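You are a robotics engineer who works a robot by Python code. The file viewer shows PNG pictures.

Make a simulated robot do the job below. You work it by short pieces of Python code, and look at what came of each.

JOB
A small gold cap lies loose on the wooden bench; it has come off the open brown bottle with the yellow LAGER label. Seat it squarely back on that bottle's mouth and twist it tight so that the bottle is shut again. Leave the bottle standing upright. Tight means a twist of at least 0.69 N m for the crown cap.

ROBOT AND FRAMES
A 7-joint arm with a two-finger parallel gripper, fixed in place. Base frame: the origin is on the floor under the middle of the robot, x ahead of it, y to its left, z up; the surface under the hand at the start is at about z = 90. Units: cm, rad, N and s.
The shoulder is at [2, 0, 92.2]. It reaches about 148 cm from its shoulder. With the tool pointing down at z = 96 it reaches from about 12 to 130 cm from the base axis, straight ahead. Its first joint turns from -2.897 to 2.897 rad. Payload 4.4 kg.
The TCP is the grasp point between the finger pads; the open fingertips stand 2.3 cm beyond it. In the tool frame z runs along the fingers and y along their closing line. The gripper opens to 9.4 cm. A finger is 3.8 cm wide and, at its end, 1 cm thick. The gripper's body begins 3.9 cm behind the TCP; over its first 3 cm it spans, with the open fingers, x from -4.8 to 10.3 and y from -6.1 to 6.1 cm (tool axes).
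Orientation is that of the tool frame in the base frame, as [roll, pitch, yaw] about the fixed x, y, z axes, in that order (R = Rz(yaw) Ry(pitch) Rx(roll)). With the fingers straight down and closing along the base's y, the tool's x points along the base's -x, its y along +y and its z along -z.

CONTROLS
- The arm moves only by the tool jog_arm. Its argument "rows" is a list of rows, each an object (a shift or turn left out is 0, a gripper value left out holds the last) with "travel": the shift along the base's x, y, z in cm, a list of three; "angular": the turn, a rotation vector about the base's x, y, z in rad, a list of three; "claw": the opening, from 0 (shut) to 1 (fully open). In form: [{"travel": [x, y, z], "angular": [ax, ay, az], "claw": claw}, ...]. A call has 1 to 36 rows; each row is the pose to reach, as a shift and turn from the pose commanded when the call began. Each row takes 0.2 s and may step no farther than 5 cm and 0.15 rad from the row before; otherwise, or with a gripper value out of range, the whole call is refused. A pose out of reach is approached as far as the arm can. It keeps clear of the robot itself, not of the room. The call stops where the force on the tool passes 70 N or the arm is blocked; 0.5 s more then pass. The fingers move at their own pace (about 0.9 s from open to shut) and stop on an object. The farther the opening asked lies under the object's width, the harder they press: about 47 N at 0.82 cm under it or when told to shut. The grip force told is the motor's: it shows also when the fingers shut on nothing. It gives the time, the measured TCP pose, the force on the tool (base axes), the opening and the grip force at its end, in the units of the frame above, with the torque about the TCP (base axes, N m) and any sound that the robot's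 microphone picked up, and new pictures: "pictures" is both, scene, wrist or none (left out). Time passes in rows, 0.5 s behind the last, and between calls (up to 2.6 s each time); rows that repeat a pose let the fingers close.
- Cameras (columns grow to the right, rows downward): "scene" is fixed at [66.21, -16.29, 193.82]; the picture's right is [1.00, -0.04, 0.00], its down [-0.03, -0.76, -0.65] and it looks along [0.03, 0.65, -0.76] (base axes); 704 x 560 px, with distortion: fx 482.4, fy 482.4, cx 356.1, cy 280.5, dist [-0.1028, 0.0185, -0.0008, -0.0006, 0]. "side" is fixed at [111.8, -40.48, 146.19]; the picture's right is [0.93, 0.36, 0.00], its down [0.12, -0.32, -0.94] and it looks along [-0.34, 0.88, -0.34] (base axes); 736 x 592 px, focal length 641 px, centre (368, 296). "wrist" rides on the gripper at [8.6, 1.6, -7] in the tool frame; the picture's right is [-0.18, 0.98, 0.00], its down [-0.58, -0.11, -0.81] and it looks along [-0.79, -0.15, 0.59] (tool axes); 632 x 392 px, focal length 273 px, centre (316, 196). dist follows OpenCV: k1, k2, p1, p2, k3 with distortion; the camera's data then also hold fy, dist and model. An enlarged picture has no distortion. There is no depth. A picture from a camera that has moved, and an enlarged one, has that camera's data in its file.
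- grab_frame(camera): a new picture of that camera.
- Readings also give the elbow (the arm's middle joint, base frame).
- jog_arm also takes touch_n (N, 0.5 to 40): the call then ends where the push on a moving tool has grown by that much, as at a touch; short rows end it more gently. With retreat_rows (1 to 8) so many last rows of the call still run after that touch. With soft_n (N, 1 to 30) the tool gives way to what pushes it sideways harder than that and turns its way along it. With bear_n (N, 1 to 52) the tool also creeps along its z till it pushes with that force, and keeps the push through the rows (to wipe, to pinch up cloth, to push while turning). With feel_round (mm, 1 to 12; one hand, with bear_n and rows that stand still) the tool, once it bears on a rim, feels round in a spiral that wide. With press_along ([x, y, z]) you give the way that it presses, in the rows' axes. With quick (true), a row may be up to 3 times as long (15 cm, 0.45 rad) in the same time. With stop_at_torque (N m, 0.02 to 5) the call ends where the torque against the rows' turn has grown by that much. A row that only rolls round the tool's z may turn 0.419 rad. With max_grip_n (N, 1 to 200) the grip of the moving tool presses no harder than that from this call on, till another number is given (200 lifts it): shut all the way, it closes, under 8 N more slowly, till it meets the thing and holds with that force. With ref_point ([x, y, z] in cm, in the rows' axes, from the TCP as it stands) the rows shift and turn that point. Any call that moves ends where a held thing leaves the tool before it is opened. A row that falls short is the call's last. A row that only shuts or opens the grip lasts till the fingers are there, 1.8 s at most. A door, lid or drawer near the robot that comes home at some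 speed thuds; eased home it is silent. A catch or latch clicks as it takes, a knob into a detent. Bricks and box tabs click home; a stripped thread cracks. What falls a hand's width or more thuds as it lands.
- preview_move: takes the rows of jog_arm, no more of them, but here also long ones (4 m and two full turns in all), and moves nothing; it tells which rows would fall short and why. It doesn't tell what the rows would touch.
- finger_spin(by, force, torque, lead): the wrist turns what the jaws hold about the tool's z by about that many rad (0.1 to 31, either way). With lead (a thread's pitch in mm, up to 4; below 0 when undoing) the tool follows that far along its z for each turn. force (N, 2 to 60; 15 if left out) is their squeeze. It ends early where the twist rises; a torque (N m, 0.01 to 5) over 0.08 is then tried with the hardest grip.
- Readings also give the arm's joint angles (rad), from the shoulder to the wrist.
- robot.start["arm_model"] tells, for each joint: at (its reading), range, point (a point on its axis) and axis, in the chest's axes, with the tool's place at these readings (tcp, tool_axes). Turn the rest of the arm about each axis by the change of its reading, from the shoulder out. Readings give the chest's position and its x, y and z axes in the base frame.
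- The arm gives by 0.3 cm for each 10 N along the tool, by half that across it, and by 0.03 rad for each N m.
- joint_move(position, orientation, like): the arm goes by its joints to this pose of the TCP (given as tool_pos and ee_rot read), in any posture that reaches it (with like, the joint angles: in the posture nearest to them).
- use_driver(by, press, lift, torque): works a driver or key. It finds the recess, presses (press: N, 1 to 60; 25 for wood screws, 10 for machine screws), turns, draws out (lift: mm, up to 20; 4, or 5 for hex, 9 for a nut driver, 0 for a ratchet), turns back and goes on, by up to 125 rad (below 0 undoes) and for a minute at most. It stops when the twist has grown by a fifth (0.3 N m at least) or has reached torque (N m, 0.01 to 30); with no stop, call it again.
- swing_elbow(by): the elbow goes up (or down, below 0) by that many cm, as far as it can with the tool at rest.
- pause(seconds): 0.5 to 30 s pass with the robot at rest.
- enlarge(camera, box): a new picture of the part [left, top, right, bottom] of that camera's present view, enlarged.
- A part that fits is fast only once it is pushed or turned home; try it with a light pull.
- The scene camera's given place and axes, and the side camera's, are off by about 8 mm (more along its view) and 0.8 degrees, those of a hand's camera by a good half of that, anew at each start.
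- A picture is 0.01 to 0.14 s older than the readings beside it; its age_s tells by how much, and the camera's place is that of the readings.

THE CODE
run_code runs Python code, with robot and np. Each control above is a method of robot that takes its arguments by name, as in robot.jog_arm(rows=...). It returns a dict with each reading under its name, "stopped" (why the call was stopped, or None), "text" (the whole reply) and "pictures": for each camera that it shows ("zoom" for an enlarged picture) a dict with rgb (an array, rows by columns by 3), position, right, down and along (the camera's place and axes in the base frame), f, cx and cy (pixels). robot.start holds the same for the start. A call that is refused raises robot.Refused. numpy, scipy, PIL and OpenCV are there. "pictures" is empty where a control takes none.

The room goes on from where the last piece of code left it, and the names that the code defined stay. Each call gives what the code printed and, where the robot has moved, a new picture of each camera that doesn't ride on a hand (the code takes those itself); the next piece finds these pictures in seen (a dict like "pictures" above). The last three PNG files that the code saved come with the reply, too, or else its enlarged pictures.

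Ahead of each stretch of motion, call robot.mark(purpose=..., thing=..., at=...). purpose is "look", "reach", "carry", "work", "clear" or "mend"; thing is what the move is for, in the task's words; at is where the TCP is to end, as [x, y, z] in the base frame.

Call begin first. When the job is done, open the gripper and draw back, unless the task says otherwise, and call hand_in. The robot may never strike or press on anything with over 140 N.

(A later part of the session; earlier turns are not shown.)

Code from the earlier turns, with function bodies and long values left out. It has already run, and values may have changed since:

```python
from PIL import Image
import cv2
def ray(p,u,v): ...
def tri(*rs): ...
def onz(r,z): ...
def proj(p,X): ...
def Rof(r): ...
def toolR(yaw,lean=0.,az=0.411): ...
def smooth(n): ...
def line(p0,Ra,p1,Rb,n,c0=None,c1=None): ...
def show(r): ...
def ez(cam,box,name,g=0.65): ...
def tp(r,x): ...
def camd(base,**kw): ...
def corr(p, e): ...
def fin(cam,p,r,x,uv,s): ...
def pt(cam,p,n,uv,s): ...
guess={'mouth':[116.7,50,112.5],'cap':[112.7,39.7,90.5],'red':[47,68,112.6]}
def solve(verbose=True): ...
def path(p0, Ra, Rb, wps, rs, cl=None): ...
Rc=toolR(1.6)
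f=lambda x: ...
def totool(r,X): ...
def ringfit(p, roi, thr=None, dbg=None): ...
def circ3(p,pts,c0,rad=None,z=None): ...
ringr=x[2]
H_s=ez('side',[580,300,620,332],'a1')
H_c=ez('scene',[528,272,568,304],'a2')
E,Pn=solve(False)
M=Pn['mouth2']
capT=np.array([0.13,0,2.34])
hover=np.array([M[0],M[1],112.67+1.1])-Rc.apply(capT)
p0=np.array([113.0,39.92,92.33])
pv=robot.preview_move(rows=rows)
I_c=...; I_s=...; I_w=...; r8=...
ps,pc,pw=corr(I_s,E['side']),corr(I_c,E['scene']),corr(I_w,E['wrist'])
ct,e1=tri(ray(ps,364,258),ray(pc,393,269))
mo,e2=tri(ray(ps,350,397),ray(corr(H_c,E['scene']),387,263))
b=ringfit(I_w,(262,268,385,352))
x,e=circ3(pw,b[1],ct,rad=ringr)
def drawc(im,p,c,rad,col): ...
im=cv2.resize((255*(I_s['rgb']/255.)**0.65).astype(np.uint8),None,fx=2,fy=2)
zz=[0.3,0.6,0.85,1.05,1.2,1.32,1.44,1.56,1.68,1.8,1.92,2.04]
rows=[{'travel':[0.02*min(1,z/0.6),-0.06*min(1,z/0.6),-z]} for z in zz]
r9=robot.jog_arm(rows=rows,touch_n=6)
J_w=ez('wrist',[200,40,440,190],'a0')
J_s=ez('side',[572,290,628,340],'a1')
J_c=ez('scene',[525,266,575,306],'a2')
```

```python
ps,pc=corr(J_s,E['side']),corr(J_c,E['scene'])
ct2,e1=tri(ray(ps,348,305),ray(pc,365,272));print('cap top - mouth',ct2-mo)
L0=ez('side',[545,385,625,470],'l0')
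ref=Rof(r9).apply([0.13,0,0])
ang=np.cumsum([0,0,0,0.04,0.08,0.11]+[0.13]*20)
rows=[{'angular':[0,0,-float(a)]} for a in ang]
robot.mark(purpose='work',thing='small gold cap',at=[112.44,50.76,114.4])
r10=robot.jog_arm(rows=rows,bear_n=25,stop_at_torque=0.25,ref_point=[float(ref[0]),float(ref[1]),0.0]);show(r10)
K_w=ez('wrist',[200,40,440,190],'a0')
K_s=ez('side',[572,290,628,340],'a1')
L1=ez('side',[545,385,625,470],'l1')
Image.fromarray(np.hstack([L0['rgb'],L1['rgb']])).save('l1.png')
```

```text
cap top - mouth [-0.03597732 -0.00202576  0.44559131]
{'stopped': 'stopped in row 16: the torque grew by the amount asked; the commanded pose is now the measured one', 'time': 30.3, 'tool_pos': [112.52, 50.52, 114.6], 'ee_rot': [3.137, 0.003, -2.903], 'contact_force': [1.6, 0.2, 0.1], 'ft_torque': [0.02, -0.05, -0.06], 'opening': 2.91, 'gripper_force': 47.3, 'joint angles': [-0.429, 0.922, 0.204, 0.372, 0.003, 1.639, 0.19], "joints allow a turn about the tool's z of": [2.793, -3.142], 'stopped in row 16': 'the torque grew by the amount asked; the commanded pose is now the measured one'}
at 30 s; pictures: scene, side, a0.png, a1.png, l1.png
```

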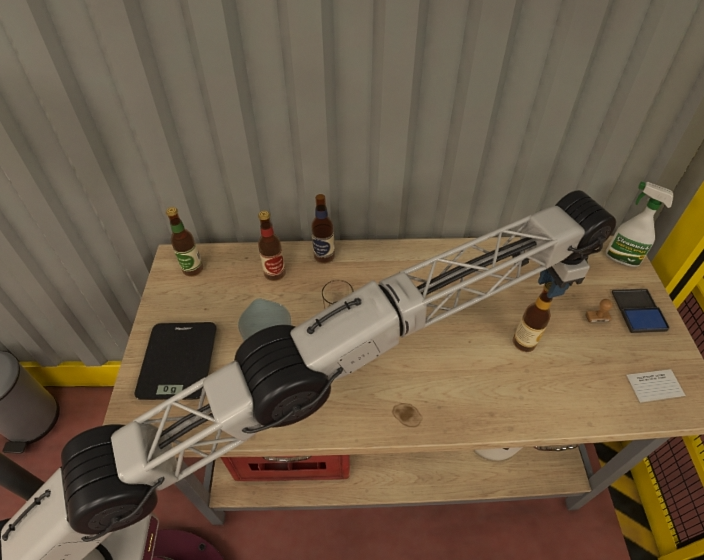

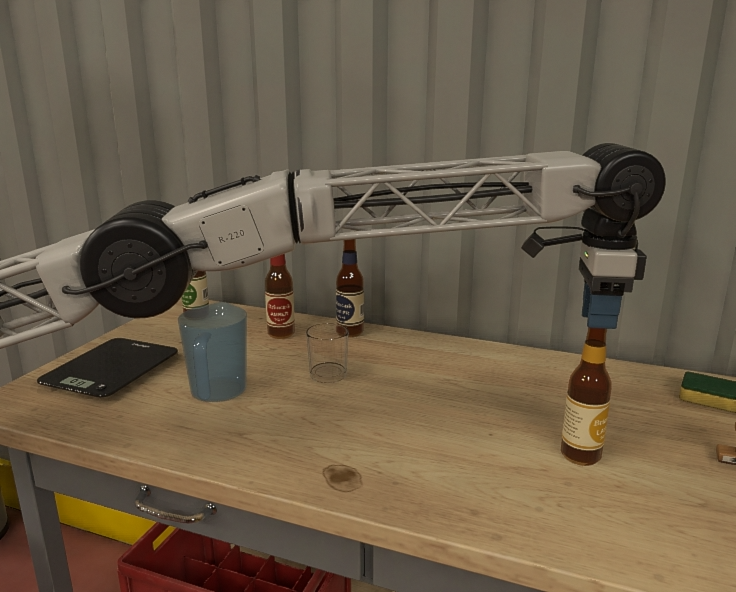

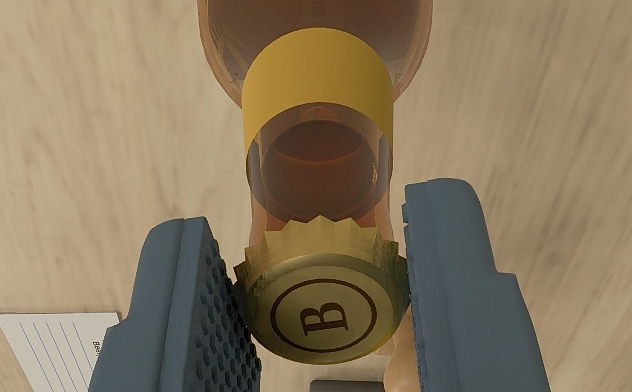

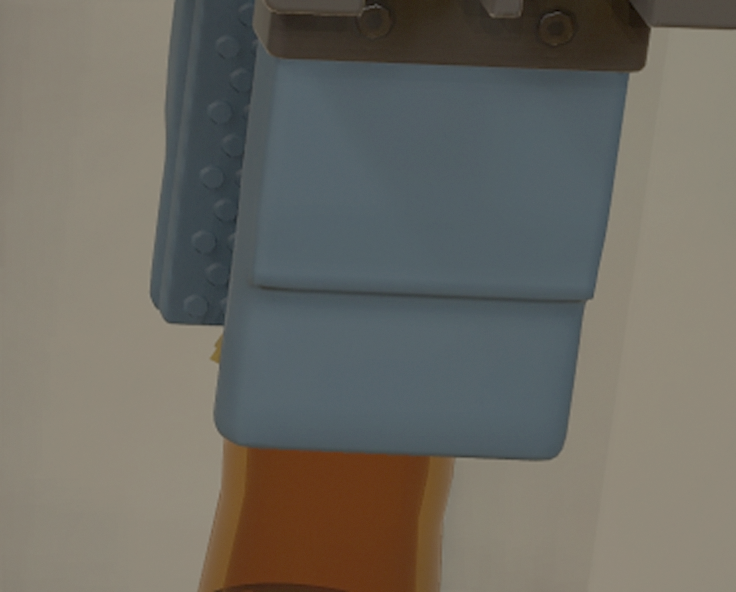

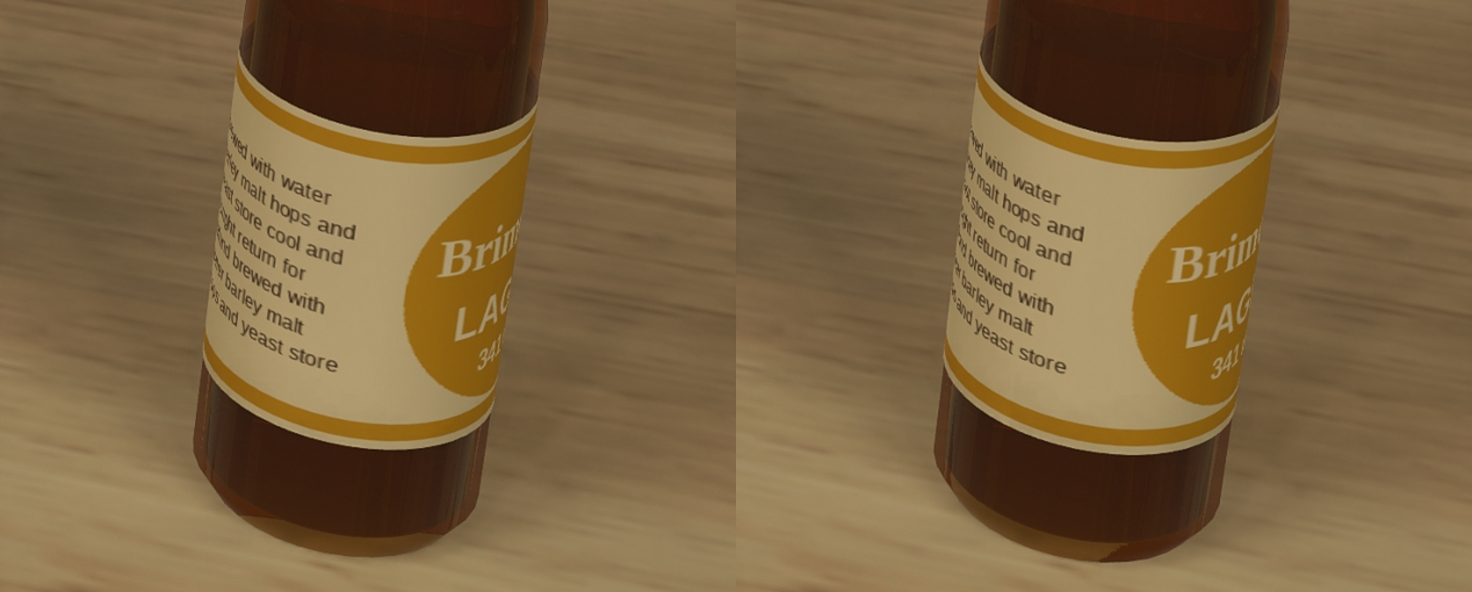

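```python
ref=Rof(r10).apply([0.11,0,0])
ang=np.cumsum([0]*5+[0.035]*16+[0,0])
rows=[{'angular':[0,0,-float(a)]} for a in ang]
r11=robot.jog_arm(rows=rows,bear_n=48,stop_at_torque=0.92,ref_point=[float(ref[0]),float(ref[1]),0.0]);show(r11)
K2_w=ez('wrist',[200,40,440,190],'a0')
K2_s=ez('side',[572,290,628,340],'a1')
L2=ez('side',[545,385,625,470],'l1')
Image.fromarray(np.hstack([L1['rgb'],L2['rgb']])).save('l1.png')
```

```text
{'stopped': None, 'time': 37.4, 'tool_pos': [112.34, 50.46, 113.38], 'ee_rot': [3.129, 0.013, 2.841], 'contact_force': [-1.0, -1.0, 48.2], 'mean force': [-1.11, -0.95, 47.77], 'ft_torque': [-0.21, -0.03, 0.52], 'opening': 3.03, 'gripper_force': 47.2, 'joint angles': [-0.429, 0.894, 0.229, 0.414, 0.002, 1.59, 0.731], "joints allow a turn about the tool's z of": [2.269, -3.665]}
at 37 s; pictures: scene, side, a0.png, a1.png, l1.png
```

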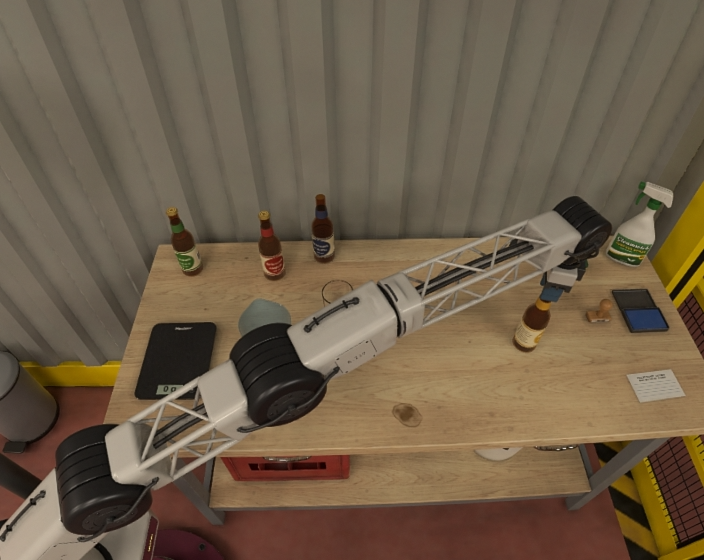

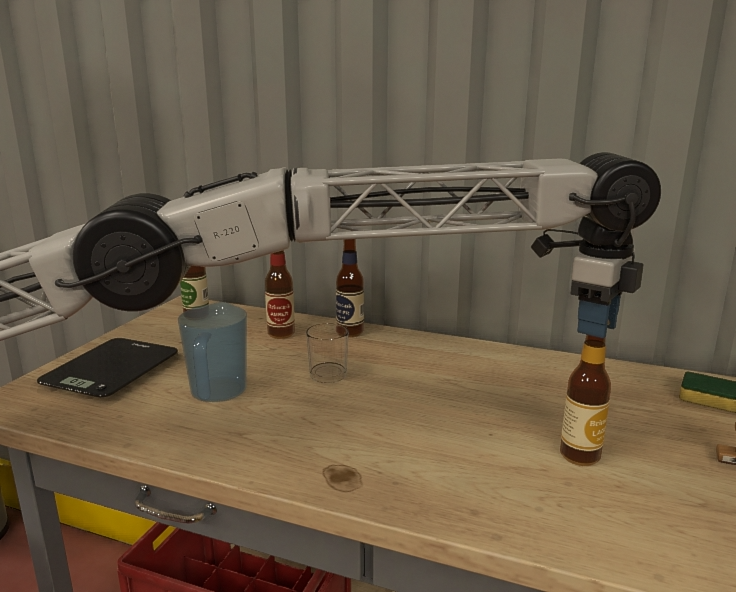

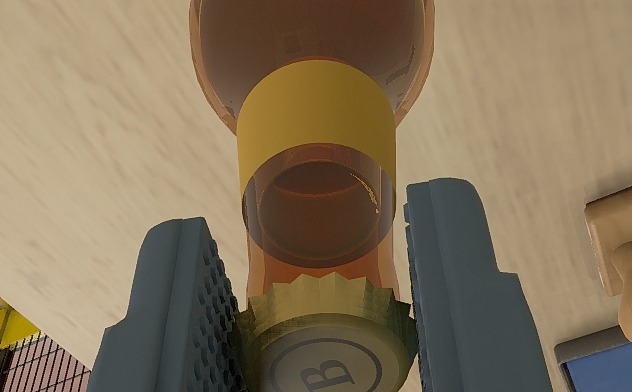

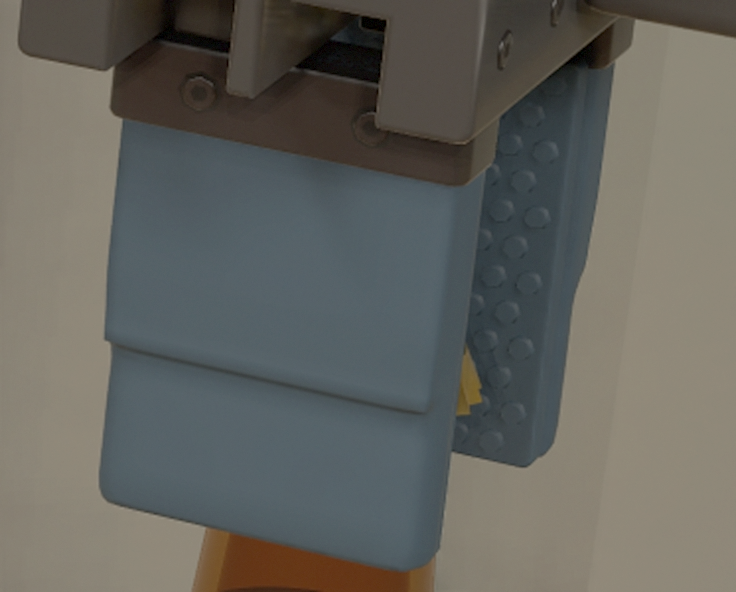

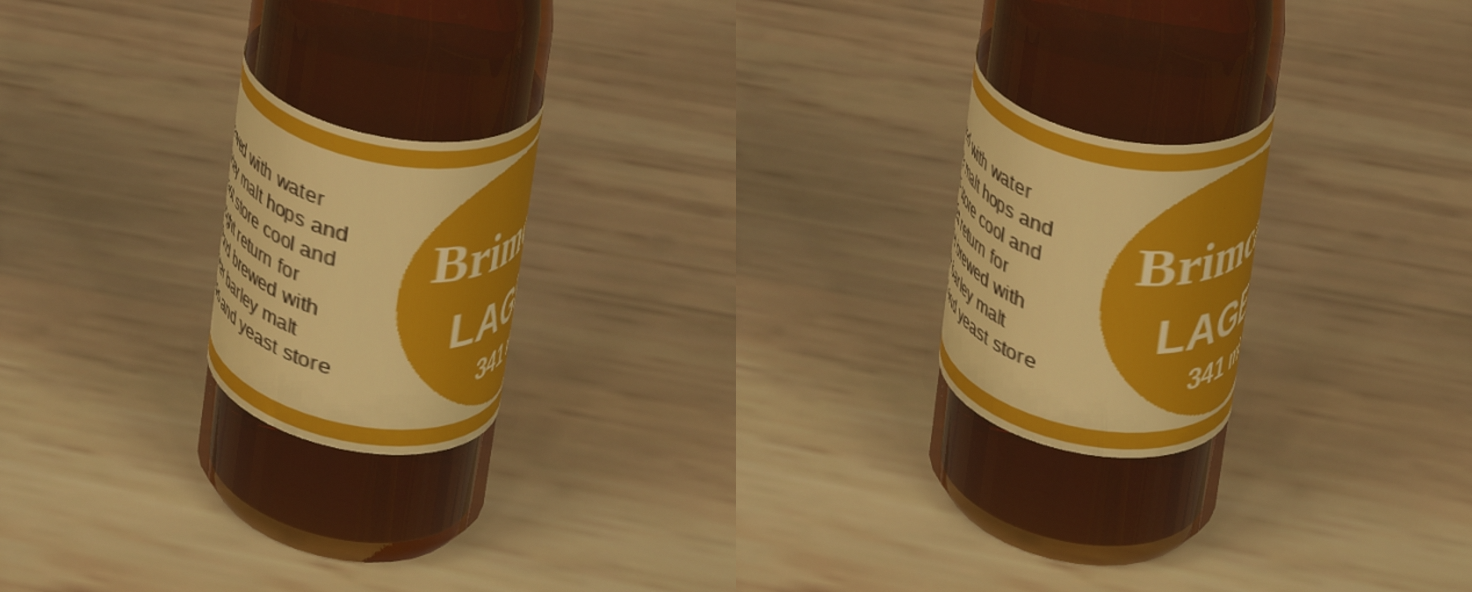

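```python
q=robot.enlarge(camera='wrist',box=[200,90,440,240]);print(q['text'][:600])
K3_w=q['pictures']['zoom']
def topview(p,r,c,half=1.9,n=380):
    pc_=corr(p,E['wrist']);Rr=Rof(r)
    g=np.linspace(-half,half,n);mx=np.zeros((n,n),np.float32);my=mx.copy()
    X=np.array(c)[None,None]+g[:,None,None]*Rr.apply([-1,0,0])+g[None,:,None]*Rr.apply([0,1,0])-pc_['position']
    z=X@pc_['along'];mx=(pc_['cx']+pc_['f']*(X@pc_['right'])/z).astype(np.float32);my=(pc_['cy']+pc_['f']*(X@pc_['down'])/z).astype(np.float32)
    return (255*(cv2.remap(p['rgb'],mx-0.5,my-0.5,cv2.INTER_CUBIC)/255.)**0.5).astype(np.uint8)
ims=[]
for p,r,roi in [(J_w,r9,(262,268,385,352)),(K_w,r10,(262,272,385,356)),(K3_w,r11,(262,200,392,292))]:
    b=ringfit(p,roi);x,e=circ3(corr(p,E['wrist']),b[1],np.array(r['tool_pos'])-[0,0,1.2],rad=ringr);print(b[0],x,totool(r,x))
    ims.append(topview(p,r,x))
Image.fromarray(np.hstack(ims)).save('t.png')
Image.fromarray((255*(K3_w['rgb']/255.)**0.55).astype(np.uint8)).save('a0.png')
L3=ez('side',[545,385,625,470],'l1')
Image.fromarray(np.hstack([L2['rgb'],L3['rgb']])).save('l1.png')
```

```text
2.61 times; it has an f, cx and cy of its own
0.028316418578503415 [112.43955573  50.62485097 113.02857957] [0.20026956 0.01068341 1.59200605]
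0.1257269881714734 [111.89110719  50.46392345 113.36280251] [0.62803889 0.08846727 1.23573827]
0.13494015805412427 [111.54166448  50.65371368 113.38733968] [ 0.81973037 -0.05111776 -0.01864256]
at 37 s; pictures: t.png, a0.png, l1.png
```

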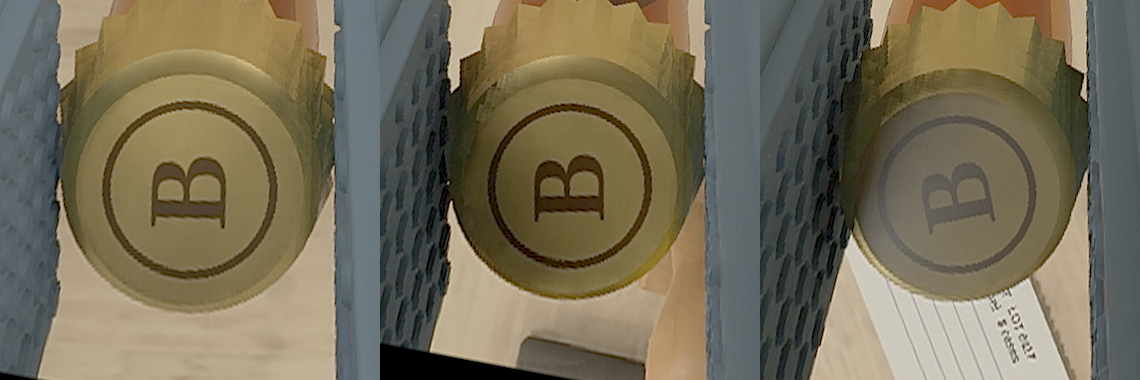

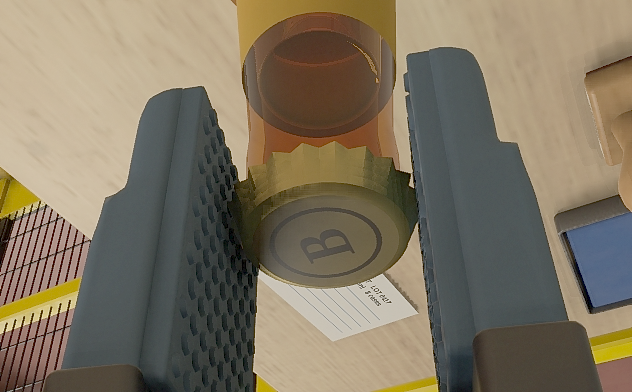

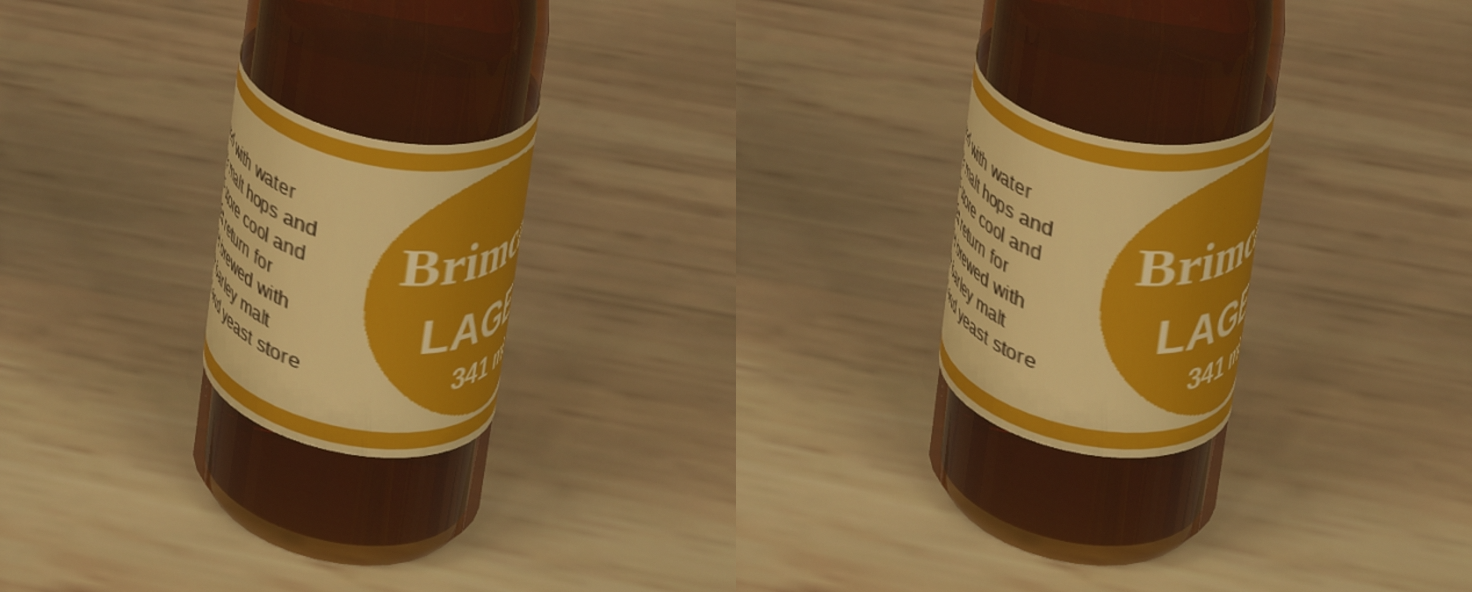

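```python
ref=Rof(r11).apply([0.15,0,0])
dz=[0.15,0.3,0.42,0.45]+[0.45]*7
ang=np.cumsum([0]*4+[0.04]*7)
rows=[{'travel':[0,0,-float(z)],'angular':[0,0,-float(a)]} for z,a in zip(dz,ang)]
r12=robot.jog_arm(rows=rows,stop_at_torque=0.3,ref_point=[float(ref[0]),float(ref[1]),0.0]);show(r12)
K4_w=ez('wrist',[200,90,440,240],'a0',0.55)
L4=ez('side',[545,385,625,470],'l1')
Image.fromarray(np.hstack([L3['rgb'],L4['rgb']])).save('l1.png')
```

```text
{'stopped': None, 'time': 40.3, 'tool_pos': [112.16, 50.55, 113.27], 'ee_rot': [3.13, 0.009, 2.563], 'contact_force': [0.4, -1.0, 53.5], 'ft_torque': [-0.25, 0.15, 0.7], 'opening': 2.99, 'gripper_force': 47.3, 'joint angles': [-0.429, 0.894, 0.223, 0.419, -0.003, 1.592, 1.007], "joints allow a turn about the tool's z of": [1.92, -4.014]}
at 40 s; pictures: scene, side, a0.png, l1.png
```

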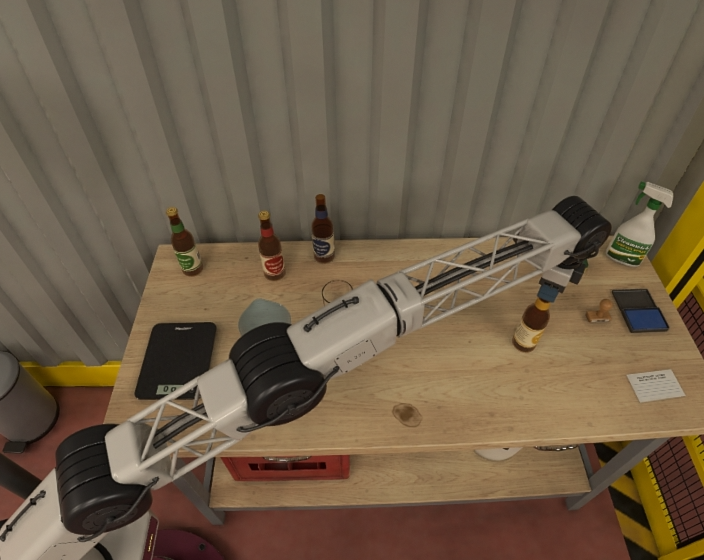

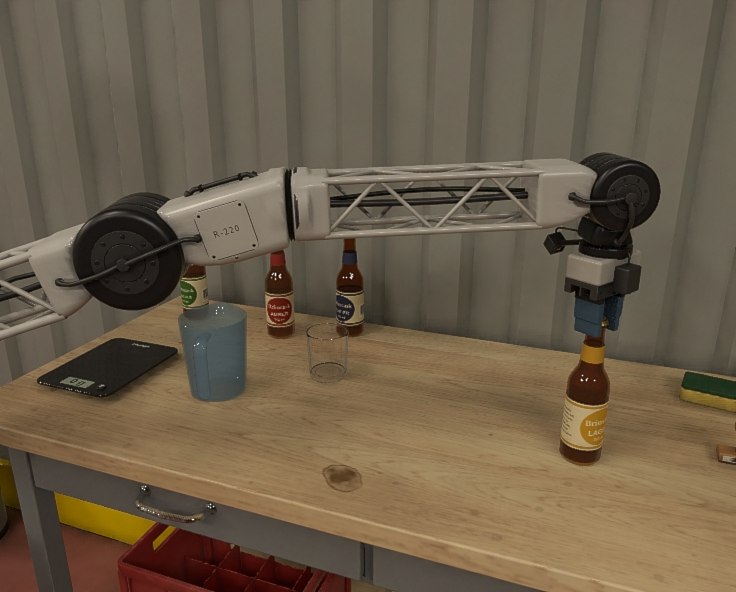

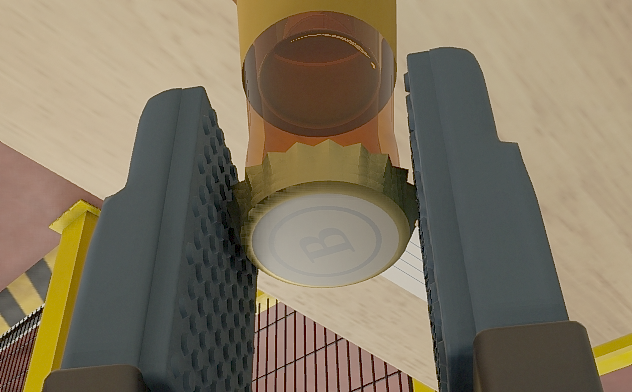

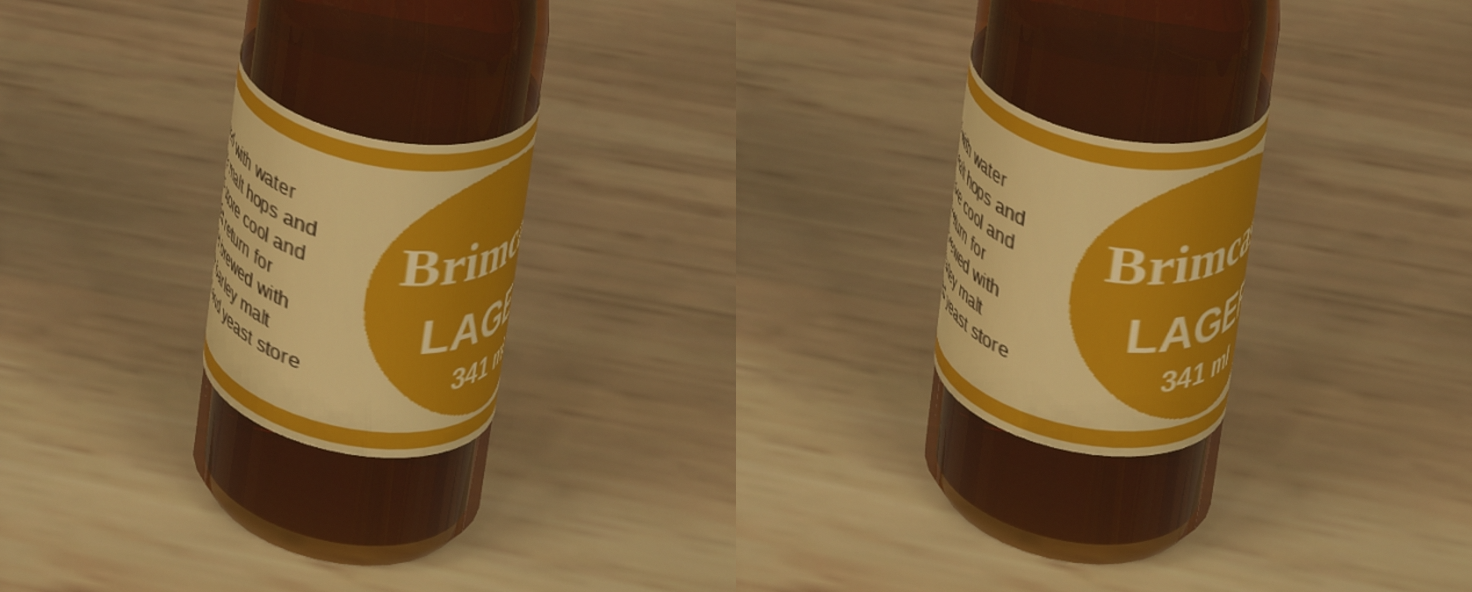

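```python
ref=Rof(r12).apply([0.12,0,0])
dz=[0.15,0.3,0.36]+[0.36]*4
ang=np.cumsum([0]*3+[0.035]*4)
rows=[{'travel':[0,0,-float(z)],'angular':[0,0,-float(a)]} for z,a in zip(dz,ang)]
r13=robot.jog_arm(rows=rows,stop_at_torque=0.18,ref_point=[float(ref[0]),float(ref[1]),0.0]);show(r13)
K5_w=ez('wrist',[200,90,440,240],'a0',0.55)
L5=ez('side',[545,385,625,470],'l1')
Image.fromarray(np.hstack([L4['rgb'],L5['rgb']])).save('l1.png')
```

```text
{'stopped': None, 'time': 42.0, 'tool_pos': [112.3, 50.33, 113.27], 'ee_rot': [3.125, 0.009, 2.419], 'contact_force': [2.3, -0.8, 62.6], 'ft_torque': [-0.23, 0.24, 0.5], 'opening': 3.01, 'gripper_force': 46.9, 'joint angles': [-0.428, 0.888, 0.225, 0.426, -0.002, 1.585, 1.15], "joints allow a turn about the tool's z of": [1.745, -4.189]}
at 42 s; pictures: scene, side, a0.png, l1.png
```

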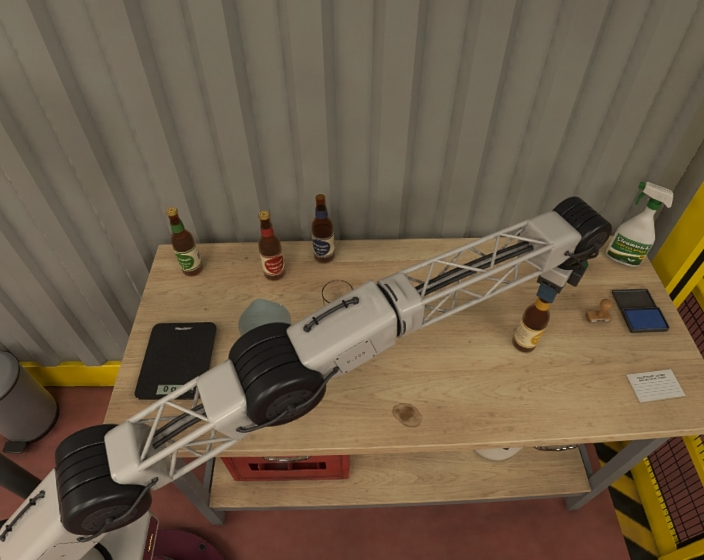

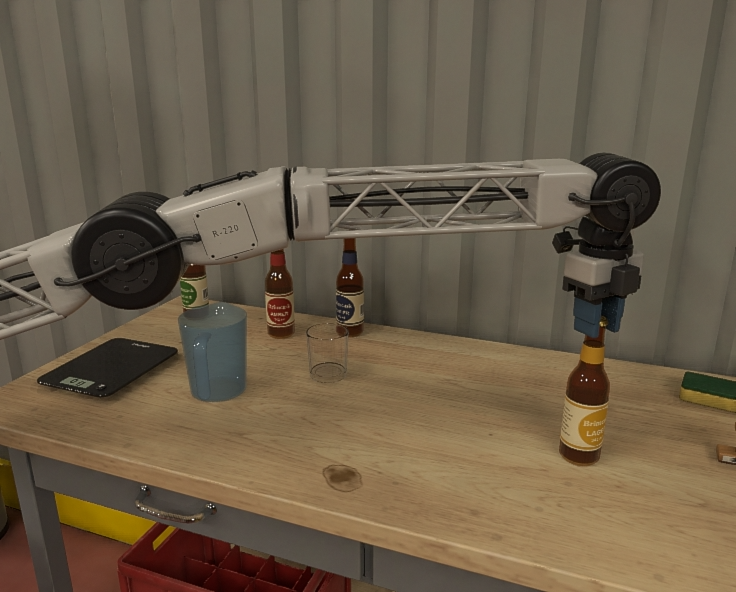

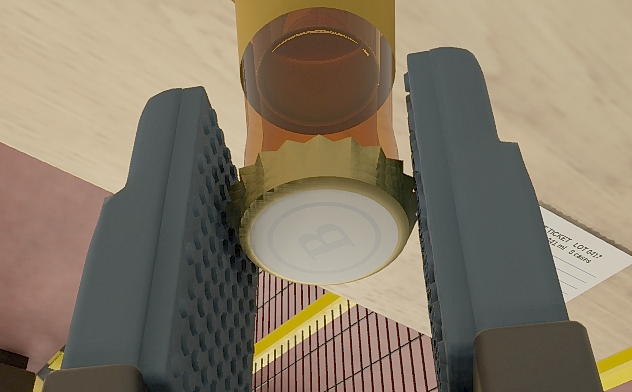

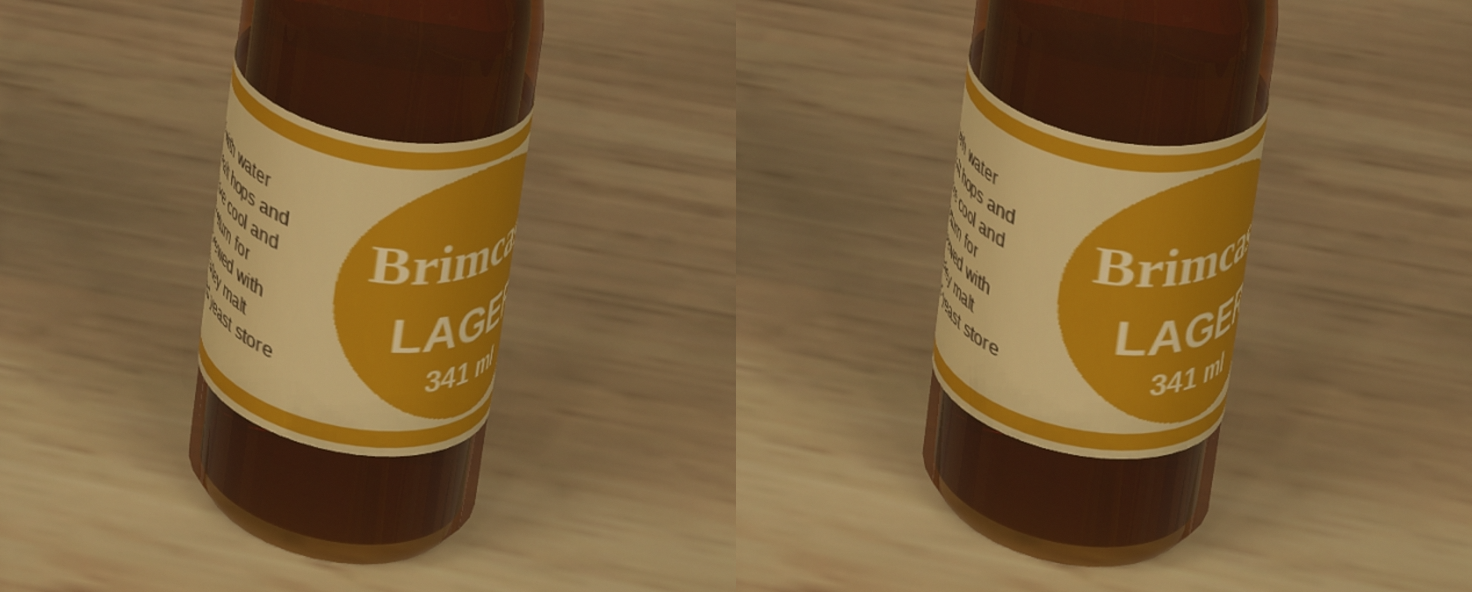

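```python
def hp(im):
    g=np.log(im.astype(np.float32).mean(2)+5);g=cv2.GaussianBlur(g,(0,0),1.5)-cv2.GaussianBlur(g,(0,0),8);return g
def cen(p,r,uv,zt):
    o,d=ray(corr(p,E['wrist']),*uv);ot=totool(r,o);dt=Rof(r).inv().apply(d)
    return tp(r,ot+dt*(zt-ot[2])/dt[2])
refim=topview(J_w,r9,cen(J_w,r9,(323,311),1.6))
yy,xx=np.mgrid[:380,:380];msk=(np.hypot(xx-189.5,yy-189.5)<100)
Tm=hp(refim)
def reg(im):
    g=hp(im);g=g/np.std(g[msk])
    def cost(x):
        Mx=cv2.getRotationMatrix2D((189.5,189.5),np.degrees(x[0]),1.0);A=Mx[:,:2]@np.array([[1+x[3],x[5]],[x[5],1+x[4]]])
        Mx=np.c_[A,np.array([189.5+x[1],189.5+x[2]])-A@[189.5,189.5]]
        w=cv2.warpAffine(g,Mx,(380,380),flags=cv2.INTER_LINEAR|cv2.WARP_INVERSE_MAP)
        return 1-np.corrcoef(w[msk],Tm[msk])[0,1]
    from scipy.optimize import minimize
    best=min((minimize(cost,[a,0,0,0,0,0],method='Nelder-Mead',options={'initial_simplex':np.array([a,0,0,0,0,0])+np.vstack([np.zeros(6),np.diag([0.05,3,3,0.03,0.03,0.02])]),'maxfev':900}) for a in (0,0.2,0.35)),key=lambda s:s.fun)
    return best.x,best.fun
def botyaw(p):
    im=p['rgb'].astype(float);yel=(im[...,0]-im[...,2]>85)&(im[...,2]<55)
    ys=slice(240,360);xs=[np.nonzero(yel[y,300:480])[0] for y in range(240,360)]
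    xl=np.array([x[0]+300 if len(x) else 999 for x in xs]);xd=np.sort(xl)[:15].mean();yd=240+int(np.argsort(xl)[:15].mean())
    return xd,yd
ims=[]
for n,p,r,uv,zt,L in [('set',J_w,r9,(323,311),1.6,L0),('10',K_w,r10,(323,315),1.55,L1),('11',K3_w,r11,(326,242),0.45,L3),('12',K4_w,r12,(325,241),0.45,L4),('13',K5_w,r13,(323,238),0.45,L5)]:
    c=cen(p,r,uv,zt);im=topview(p,r,c);x,f=reg(im);ims.append(im)
    lab=(L['rgb'].astype(float).sum(2)>0)
    print(n,'j7',r['joint angles'][6],'yaw',r['ee_rot'][2],'cap in pads',x.round(3),round(f,3),totool(r,c).round(2),botyaw(L))
Image.fromarray(np.hstack(ims)).save('t.png')
Image.fromarray(np.vstack([np.hstack([L['rgb'][270:330,170:550] for L in (L0,)]) if False else L['rgb'][275:325,170:550] for L in (L0,L1,L3,L4,L5)])).resize((1520,1000),Image.BICUBIC).save('t2.png')
```

```text
set j7 -1.169 yaw -1.541 cap in pads [0. 0. 0. 0. 0. 0.] 0.0 [0.26 0.02 1.6 ] (np.float64(404.1333333333333), 307)
10 j7 0.19 yaw -2.903 cap in pads [ 0.036  0.243  0.303 -0.024 -0.036 -0.004] 0.015 [0.4  0.04 1.55] (np.float64(396.8666666666667), 312)
11 j7 0.731 yaw 2.841 cap in pads [ 0.221 -2.184  0.298 -0.027 -0.05  -0.005] 0.108 [ 0.26 -0.05  0.45] (np.float64(364.6666666666667), 307)
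12 j7 1.007 yaw 2.563 cap in pads [ 0.268 -1.755  0.388  0.01  -0.012 -0.005] 0.154 [-0.26 -0.02  0.45] (np.float64(333.93333333333334), 302)
13 j7 1.15 yaw 2.419 cap in pads [ 0.351 -0.637 -0.125  0.006 -0.018 -0.006] 0.158 [ 0.   -0.1   0.45] (np.float64(322.06666666666666), 303)
at 42 s; pictures: t.png, t2.png
```

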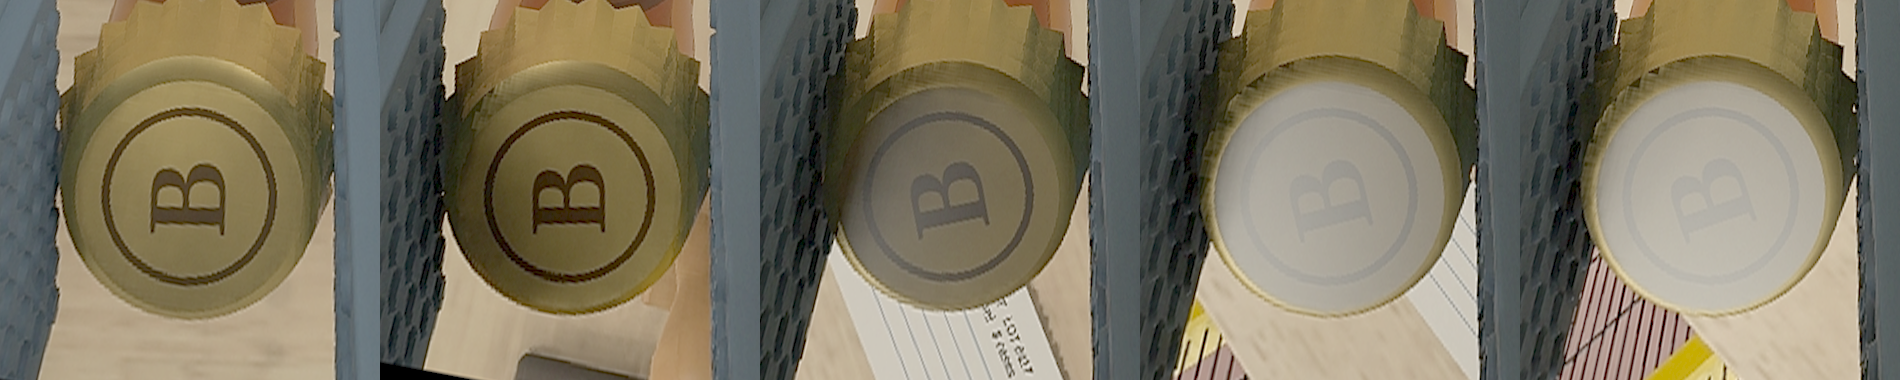

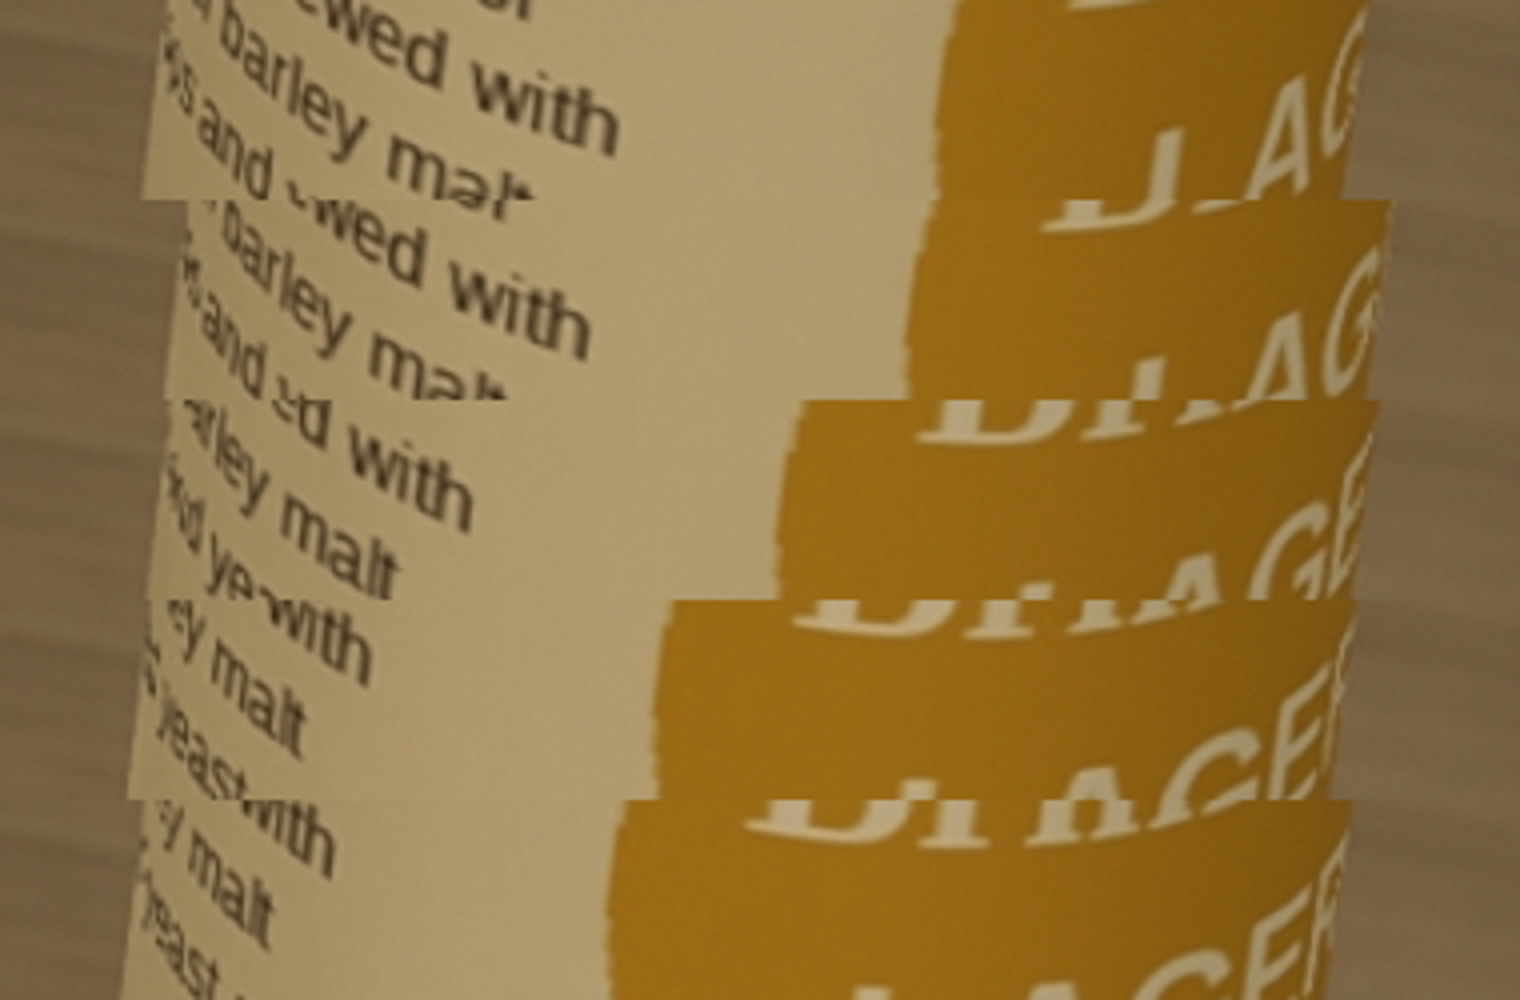

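```python
def cop(r):
    F=np.array(r.get('mean force',r['contact_force']));Mq=np.array(r['ft_torque'])*100;z=90-r['tool_pos'][2]
    tilt=np.cross(Rof(r).apply([0,0,1]),[0,0,-1])
    print('CoP rel. TCP',np.round([(z*F[0]-Mq[1])/F[2],(Mq[0]+z*F[1])/F[2]],2),'turn to level',tilt.round(4))
cop(r11);cop(r12);cop(r13)
full={'travel':[0.035,0.012,0.05],'angular':[-0.0105,0.0205,0]}
rows=[{'travel':[a/2 for a in full['travel']],'angular':[a/2 for a in full['angular']]},full,full,full]
r14=robot.jog_arm(rows=rows,ref_point=[0,0,-0.75]);show(r14);cop(r14)
K6_w=ez('wrist',[200,90,440,240],'a0',0.55)
L6=ez('side',[545,385,625,470],'l1');print(botyaw(L6))
```

```text
CoP rel. TCP [0.61 0.03] turn to level [-0.0082  0.0161  0.    ]
CoP rel. TCP [-0.45 -0.03] turn to level [-0.0048  0.0139  0.    ]
CoP rel. TCP [-1.24 -0.07] turn to level [-0.0065  0.0177  0.    ]
{'stopped': None, 'time': 42.8, 'tool_pos': [112.33, 50.37, 113.26], 'ee_rot': [3.138, -0.001, 2.411], 'contact_force': [1.0, -3.0, 62.6], 'mean force': [0.67, -4.27, 62.1], 'ft_torque': [-0.06, 0.05, 0.4], 'opening': 3.01, 'gripper_force': 46.9, 'joint angles': [-0.428, 0.904, 0.213, 0.415, 0.0, 1.606, 1.159], "joints allow a turn about the tool's z of": [1.745, -4.189]}
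CoP rel. TCP [-0.33  1.5 ] turn to level [-0.0033  0.0017  0.    ]
(np.float64(321.4), 299)
at 43 s; pictures: scene, side, a0.png, l1.png
```

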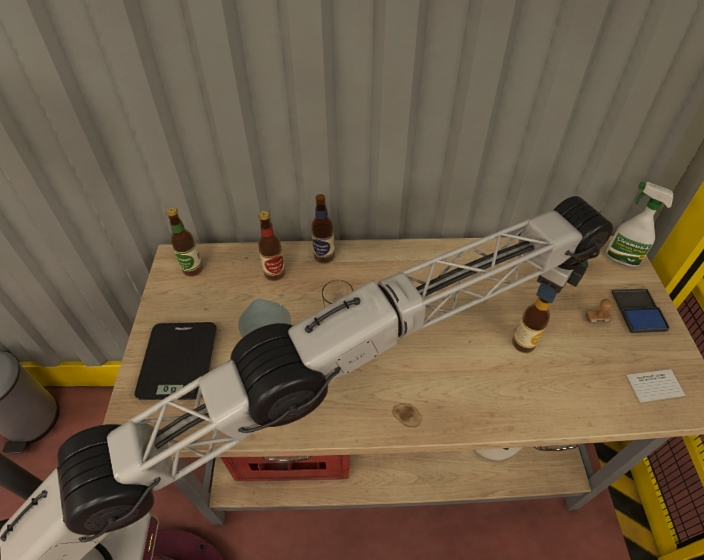

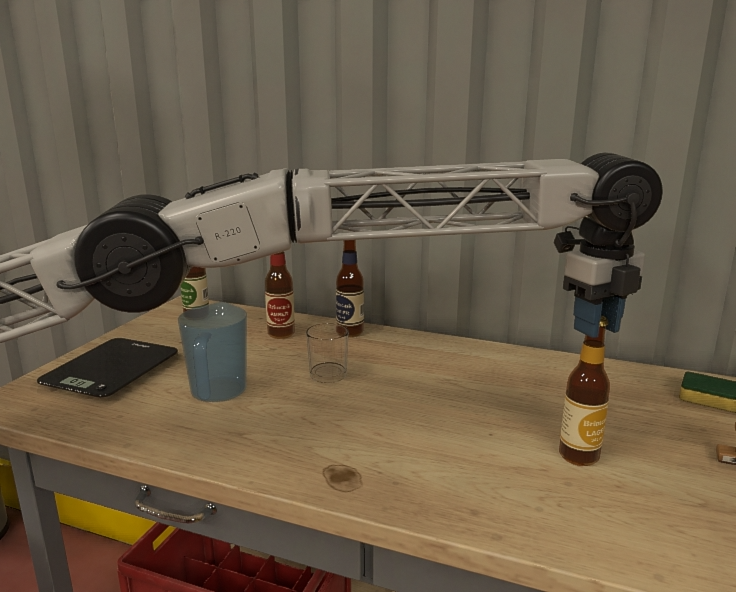

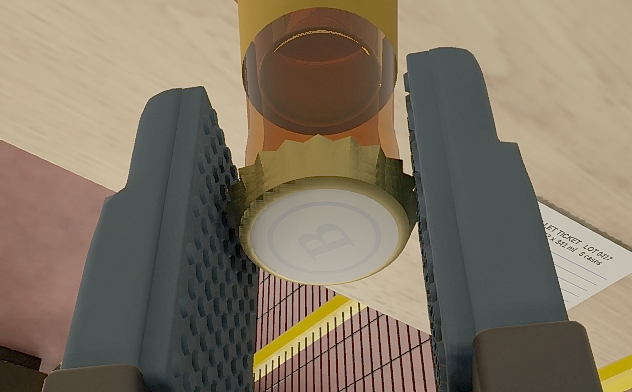

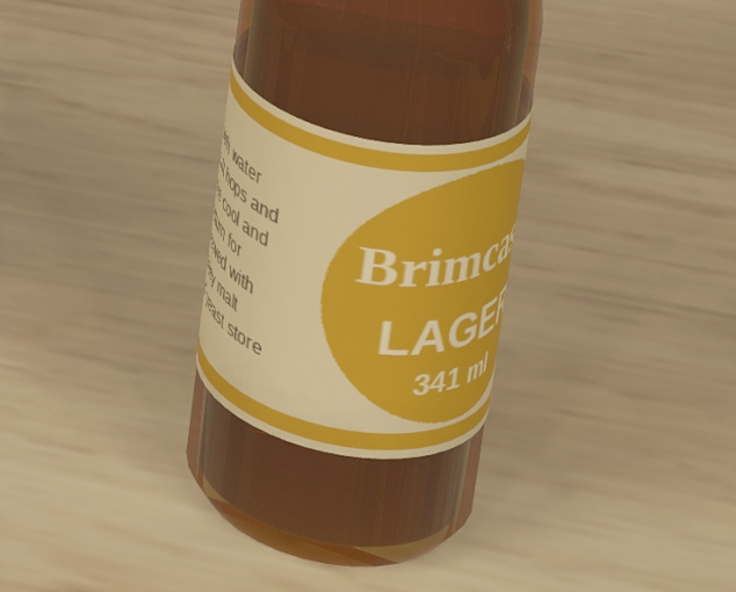

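```python
ref=Rof(r14).apply([0.2,0,0])
ang=np.cumsum([0,0.02,0.03,0.03,0.03,0.03,0.03,0.03])
rows=[{'travel':[0.005,-0.06,0],'angular':[-0.001,0.001,-float(a)]} for a in ang]
r15=robot.jog_arm(rows=rows,stop_at_torque=0.40,ref_point=[float(ref[0]),float(ref[1]),-0.75]);show(r15)
if r15['contact_force'][2]>10: cop(r15)
K7_w=ez('wrist',[200,90,440,240],'a0',0.55)
L7=ez('side',[545,385,625,470],'l1');print(botyaw(L7))
for p,r in((K6_w,r14),(K7_w,r15)):
    print(reg(topview(p,r,cen(p,r,(323,238),0.45))))
```

```text
{'stopped': None, 'time': 44.7, 'tool_pos': [112.32, 50.37, 113.26], 'ee_rot': [-3.139, -0.011, 2.229], 'contact_force': [3.0, 0.9, 60.4], 'ft_torque': [-0.01, -0.01, 0.77], 'opening': 3.0, 'gripper_force': 46.6, 'joint angles': [-0.428, 0.911, 0.206, 0.414, 0.009, 1.614, 1.34], "joints allow a turn about the tool's z of": [1.571, -4.363]}
CoP rel. TCP [-1.14 -0.36] turn to level [-0.0071 -0.0088 -0.    ]
(np.float64(308.6666666666667), 295)
(array([ 0.36256774, -0.46608495, -0.67251265,  0.01229849, -0.00336192,
       -0.00930593]), np.float64(0.1429001661086743))
(array([ 0.39460294, -1.73660748, -3.16890667, -0.00379173, -0.00331823,
       -0.00840005]), np.float64(0.0989429774640731))
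at 45 s; pictures: scene, side, a0.png, l1.png
```

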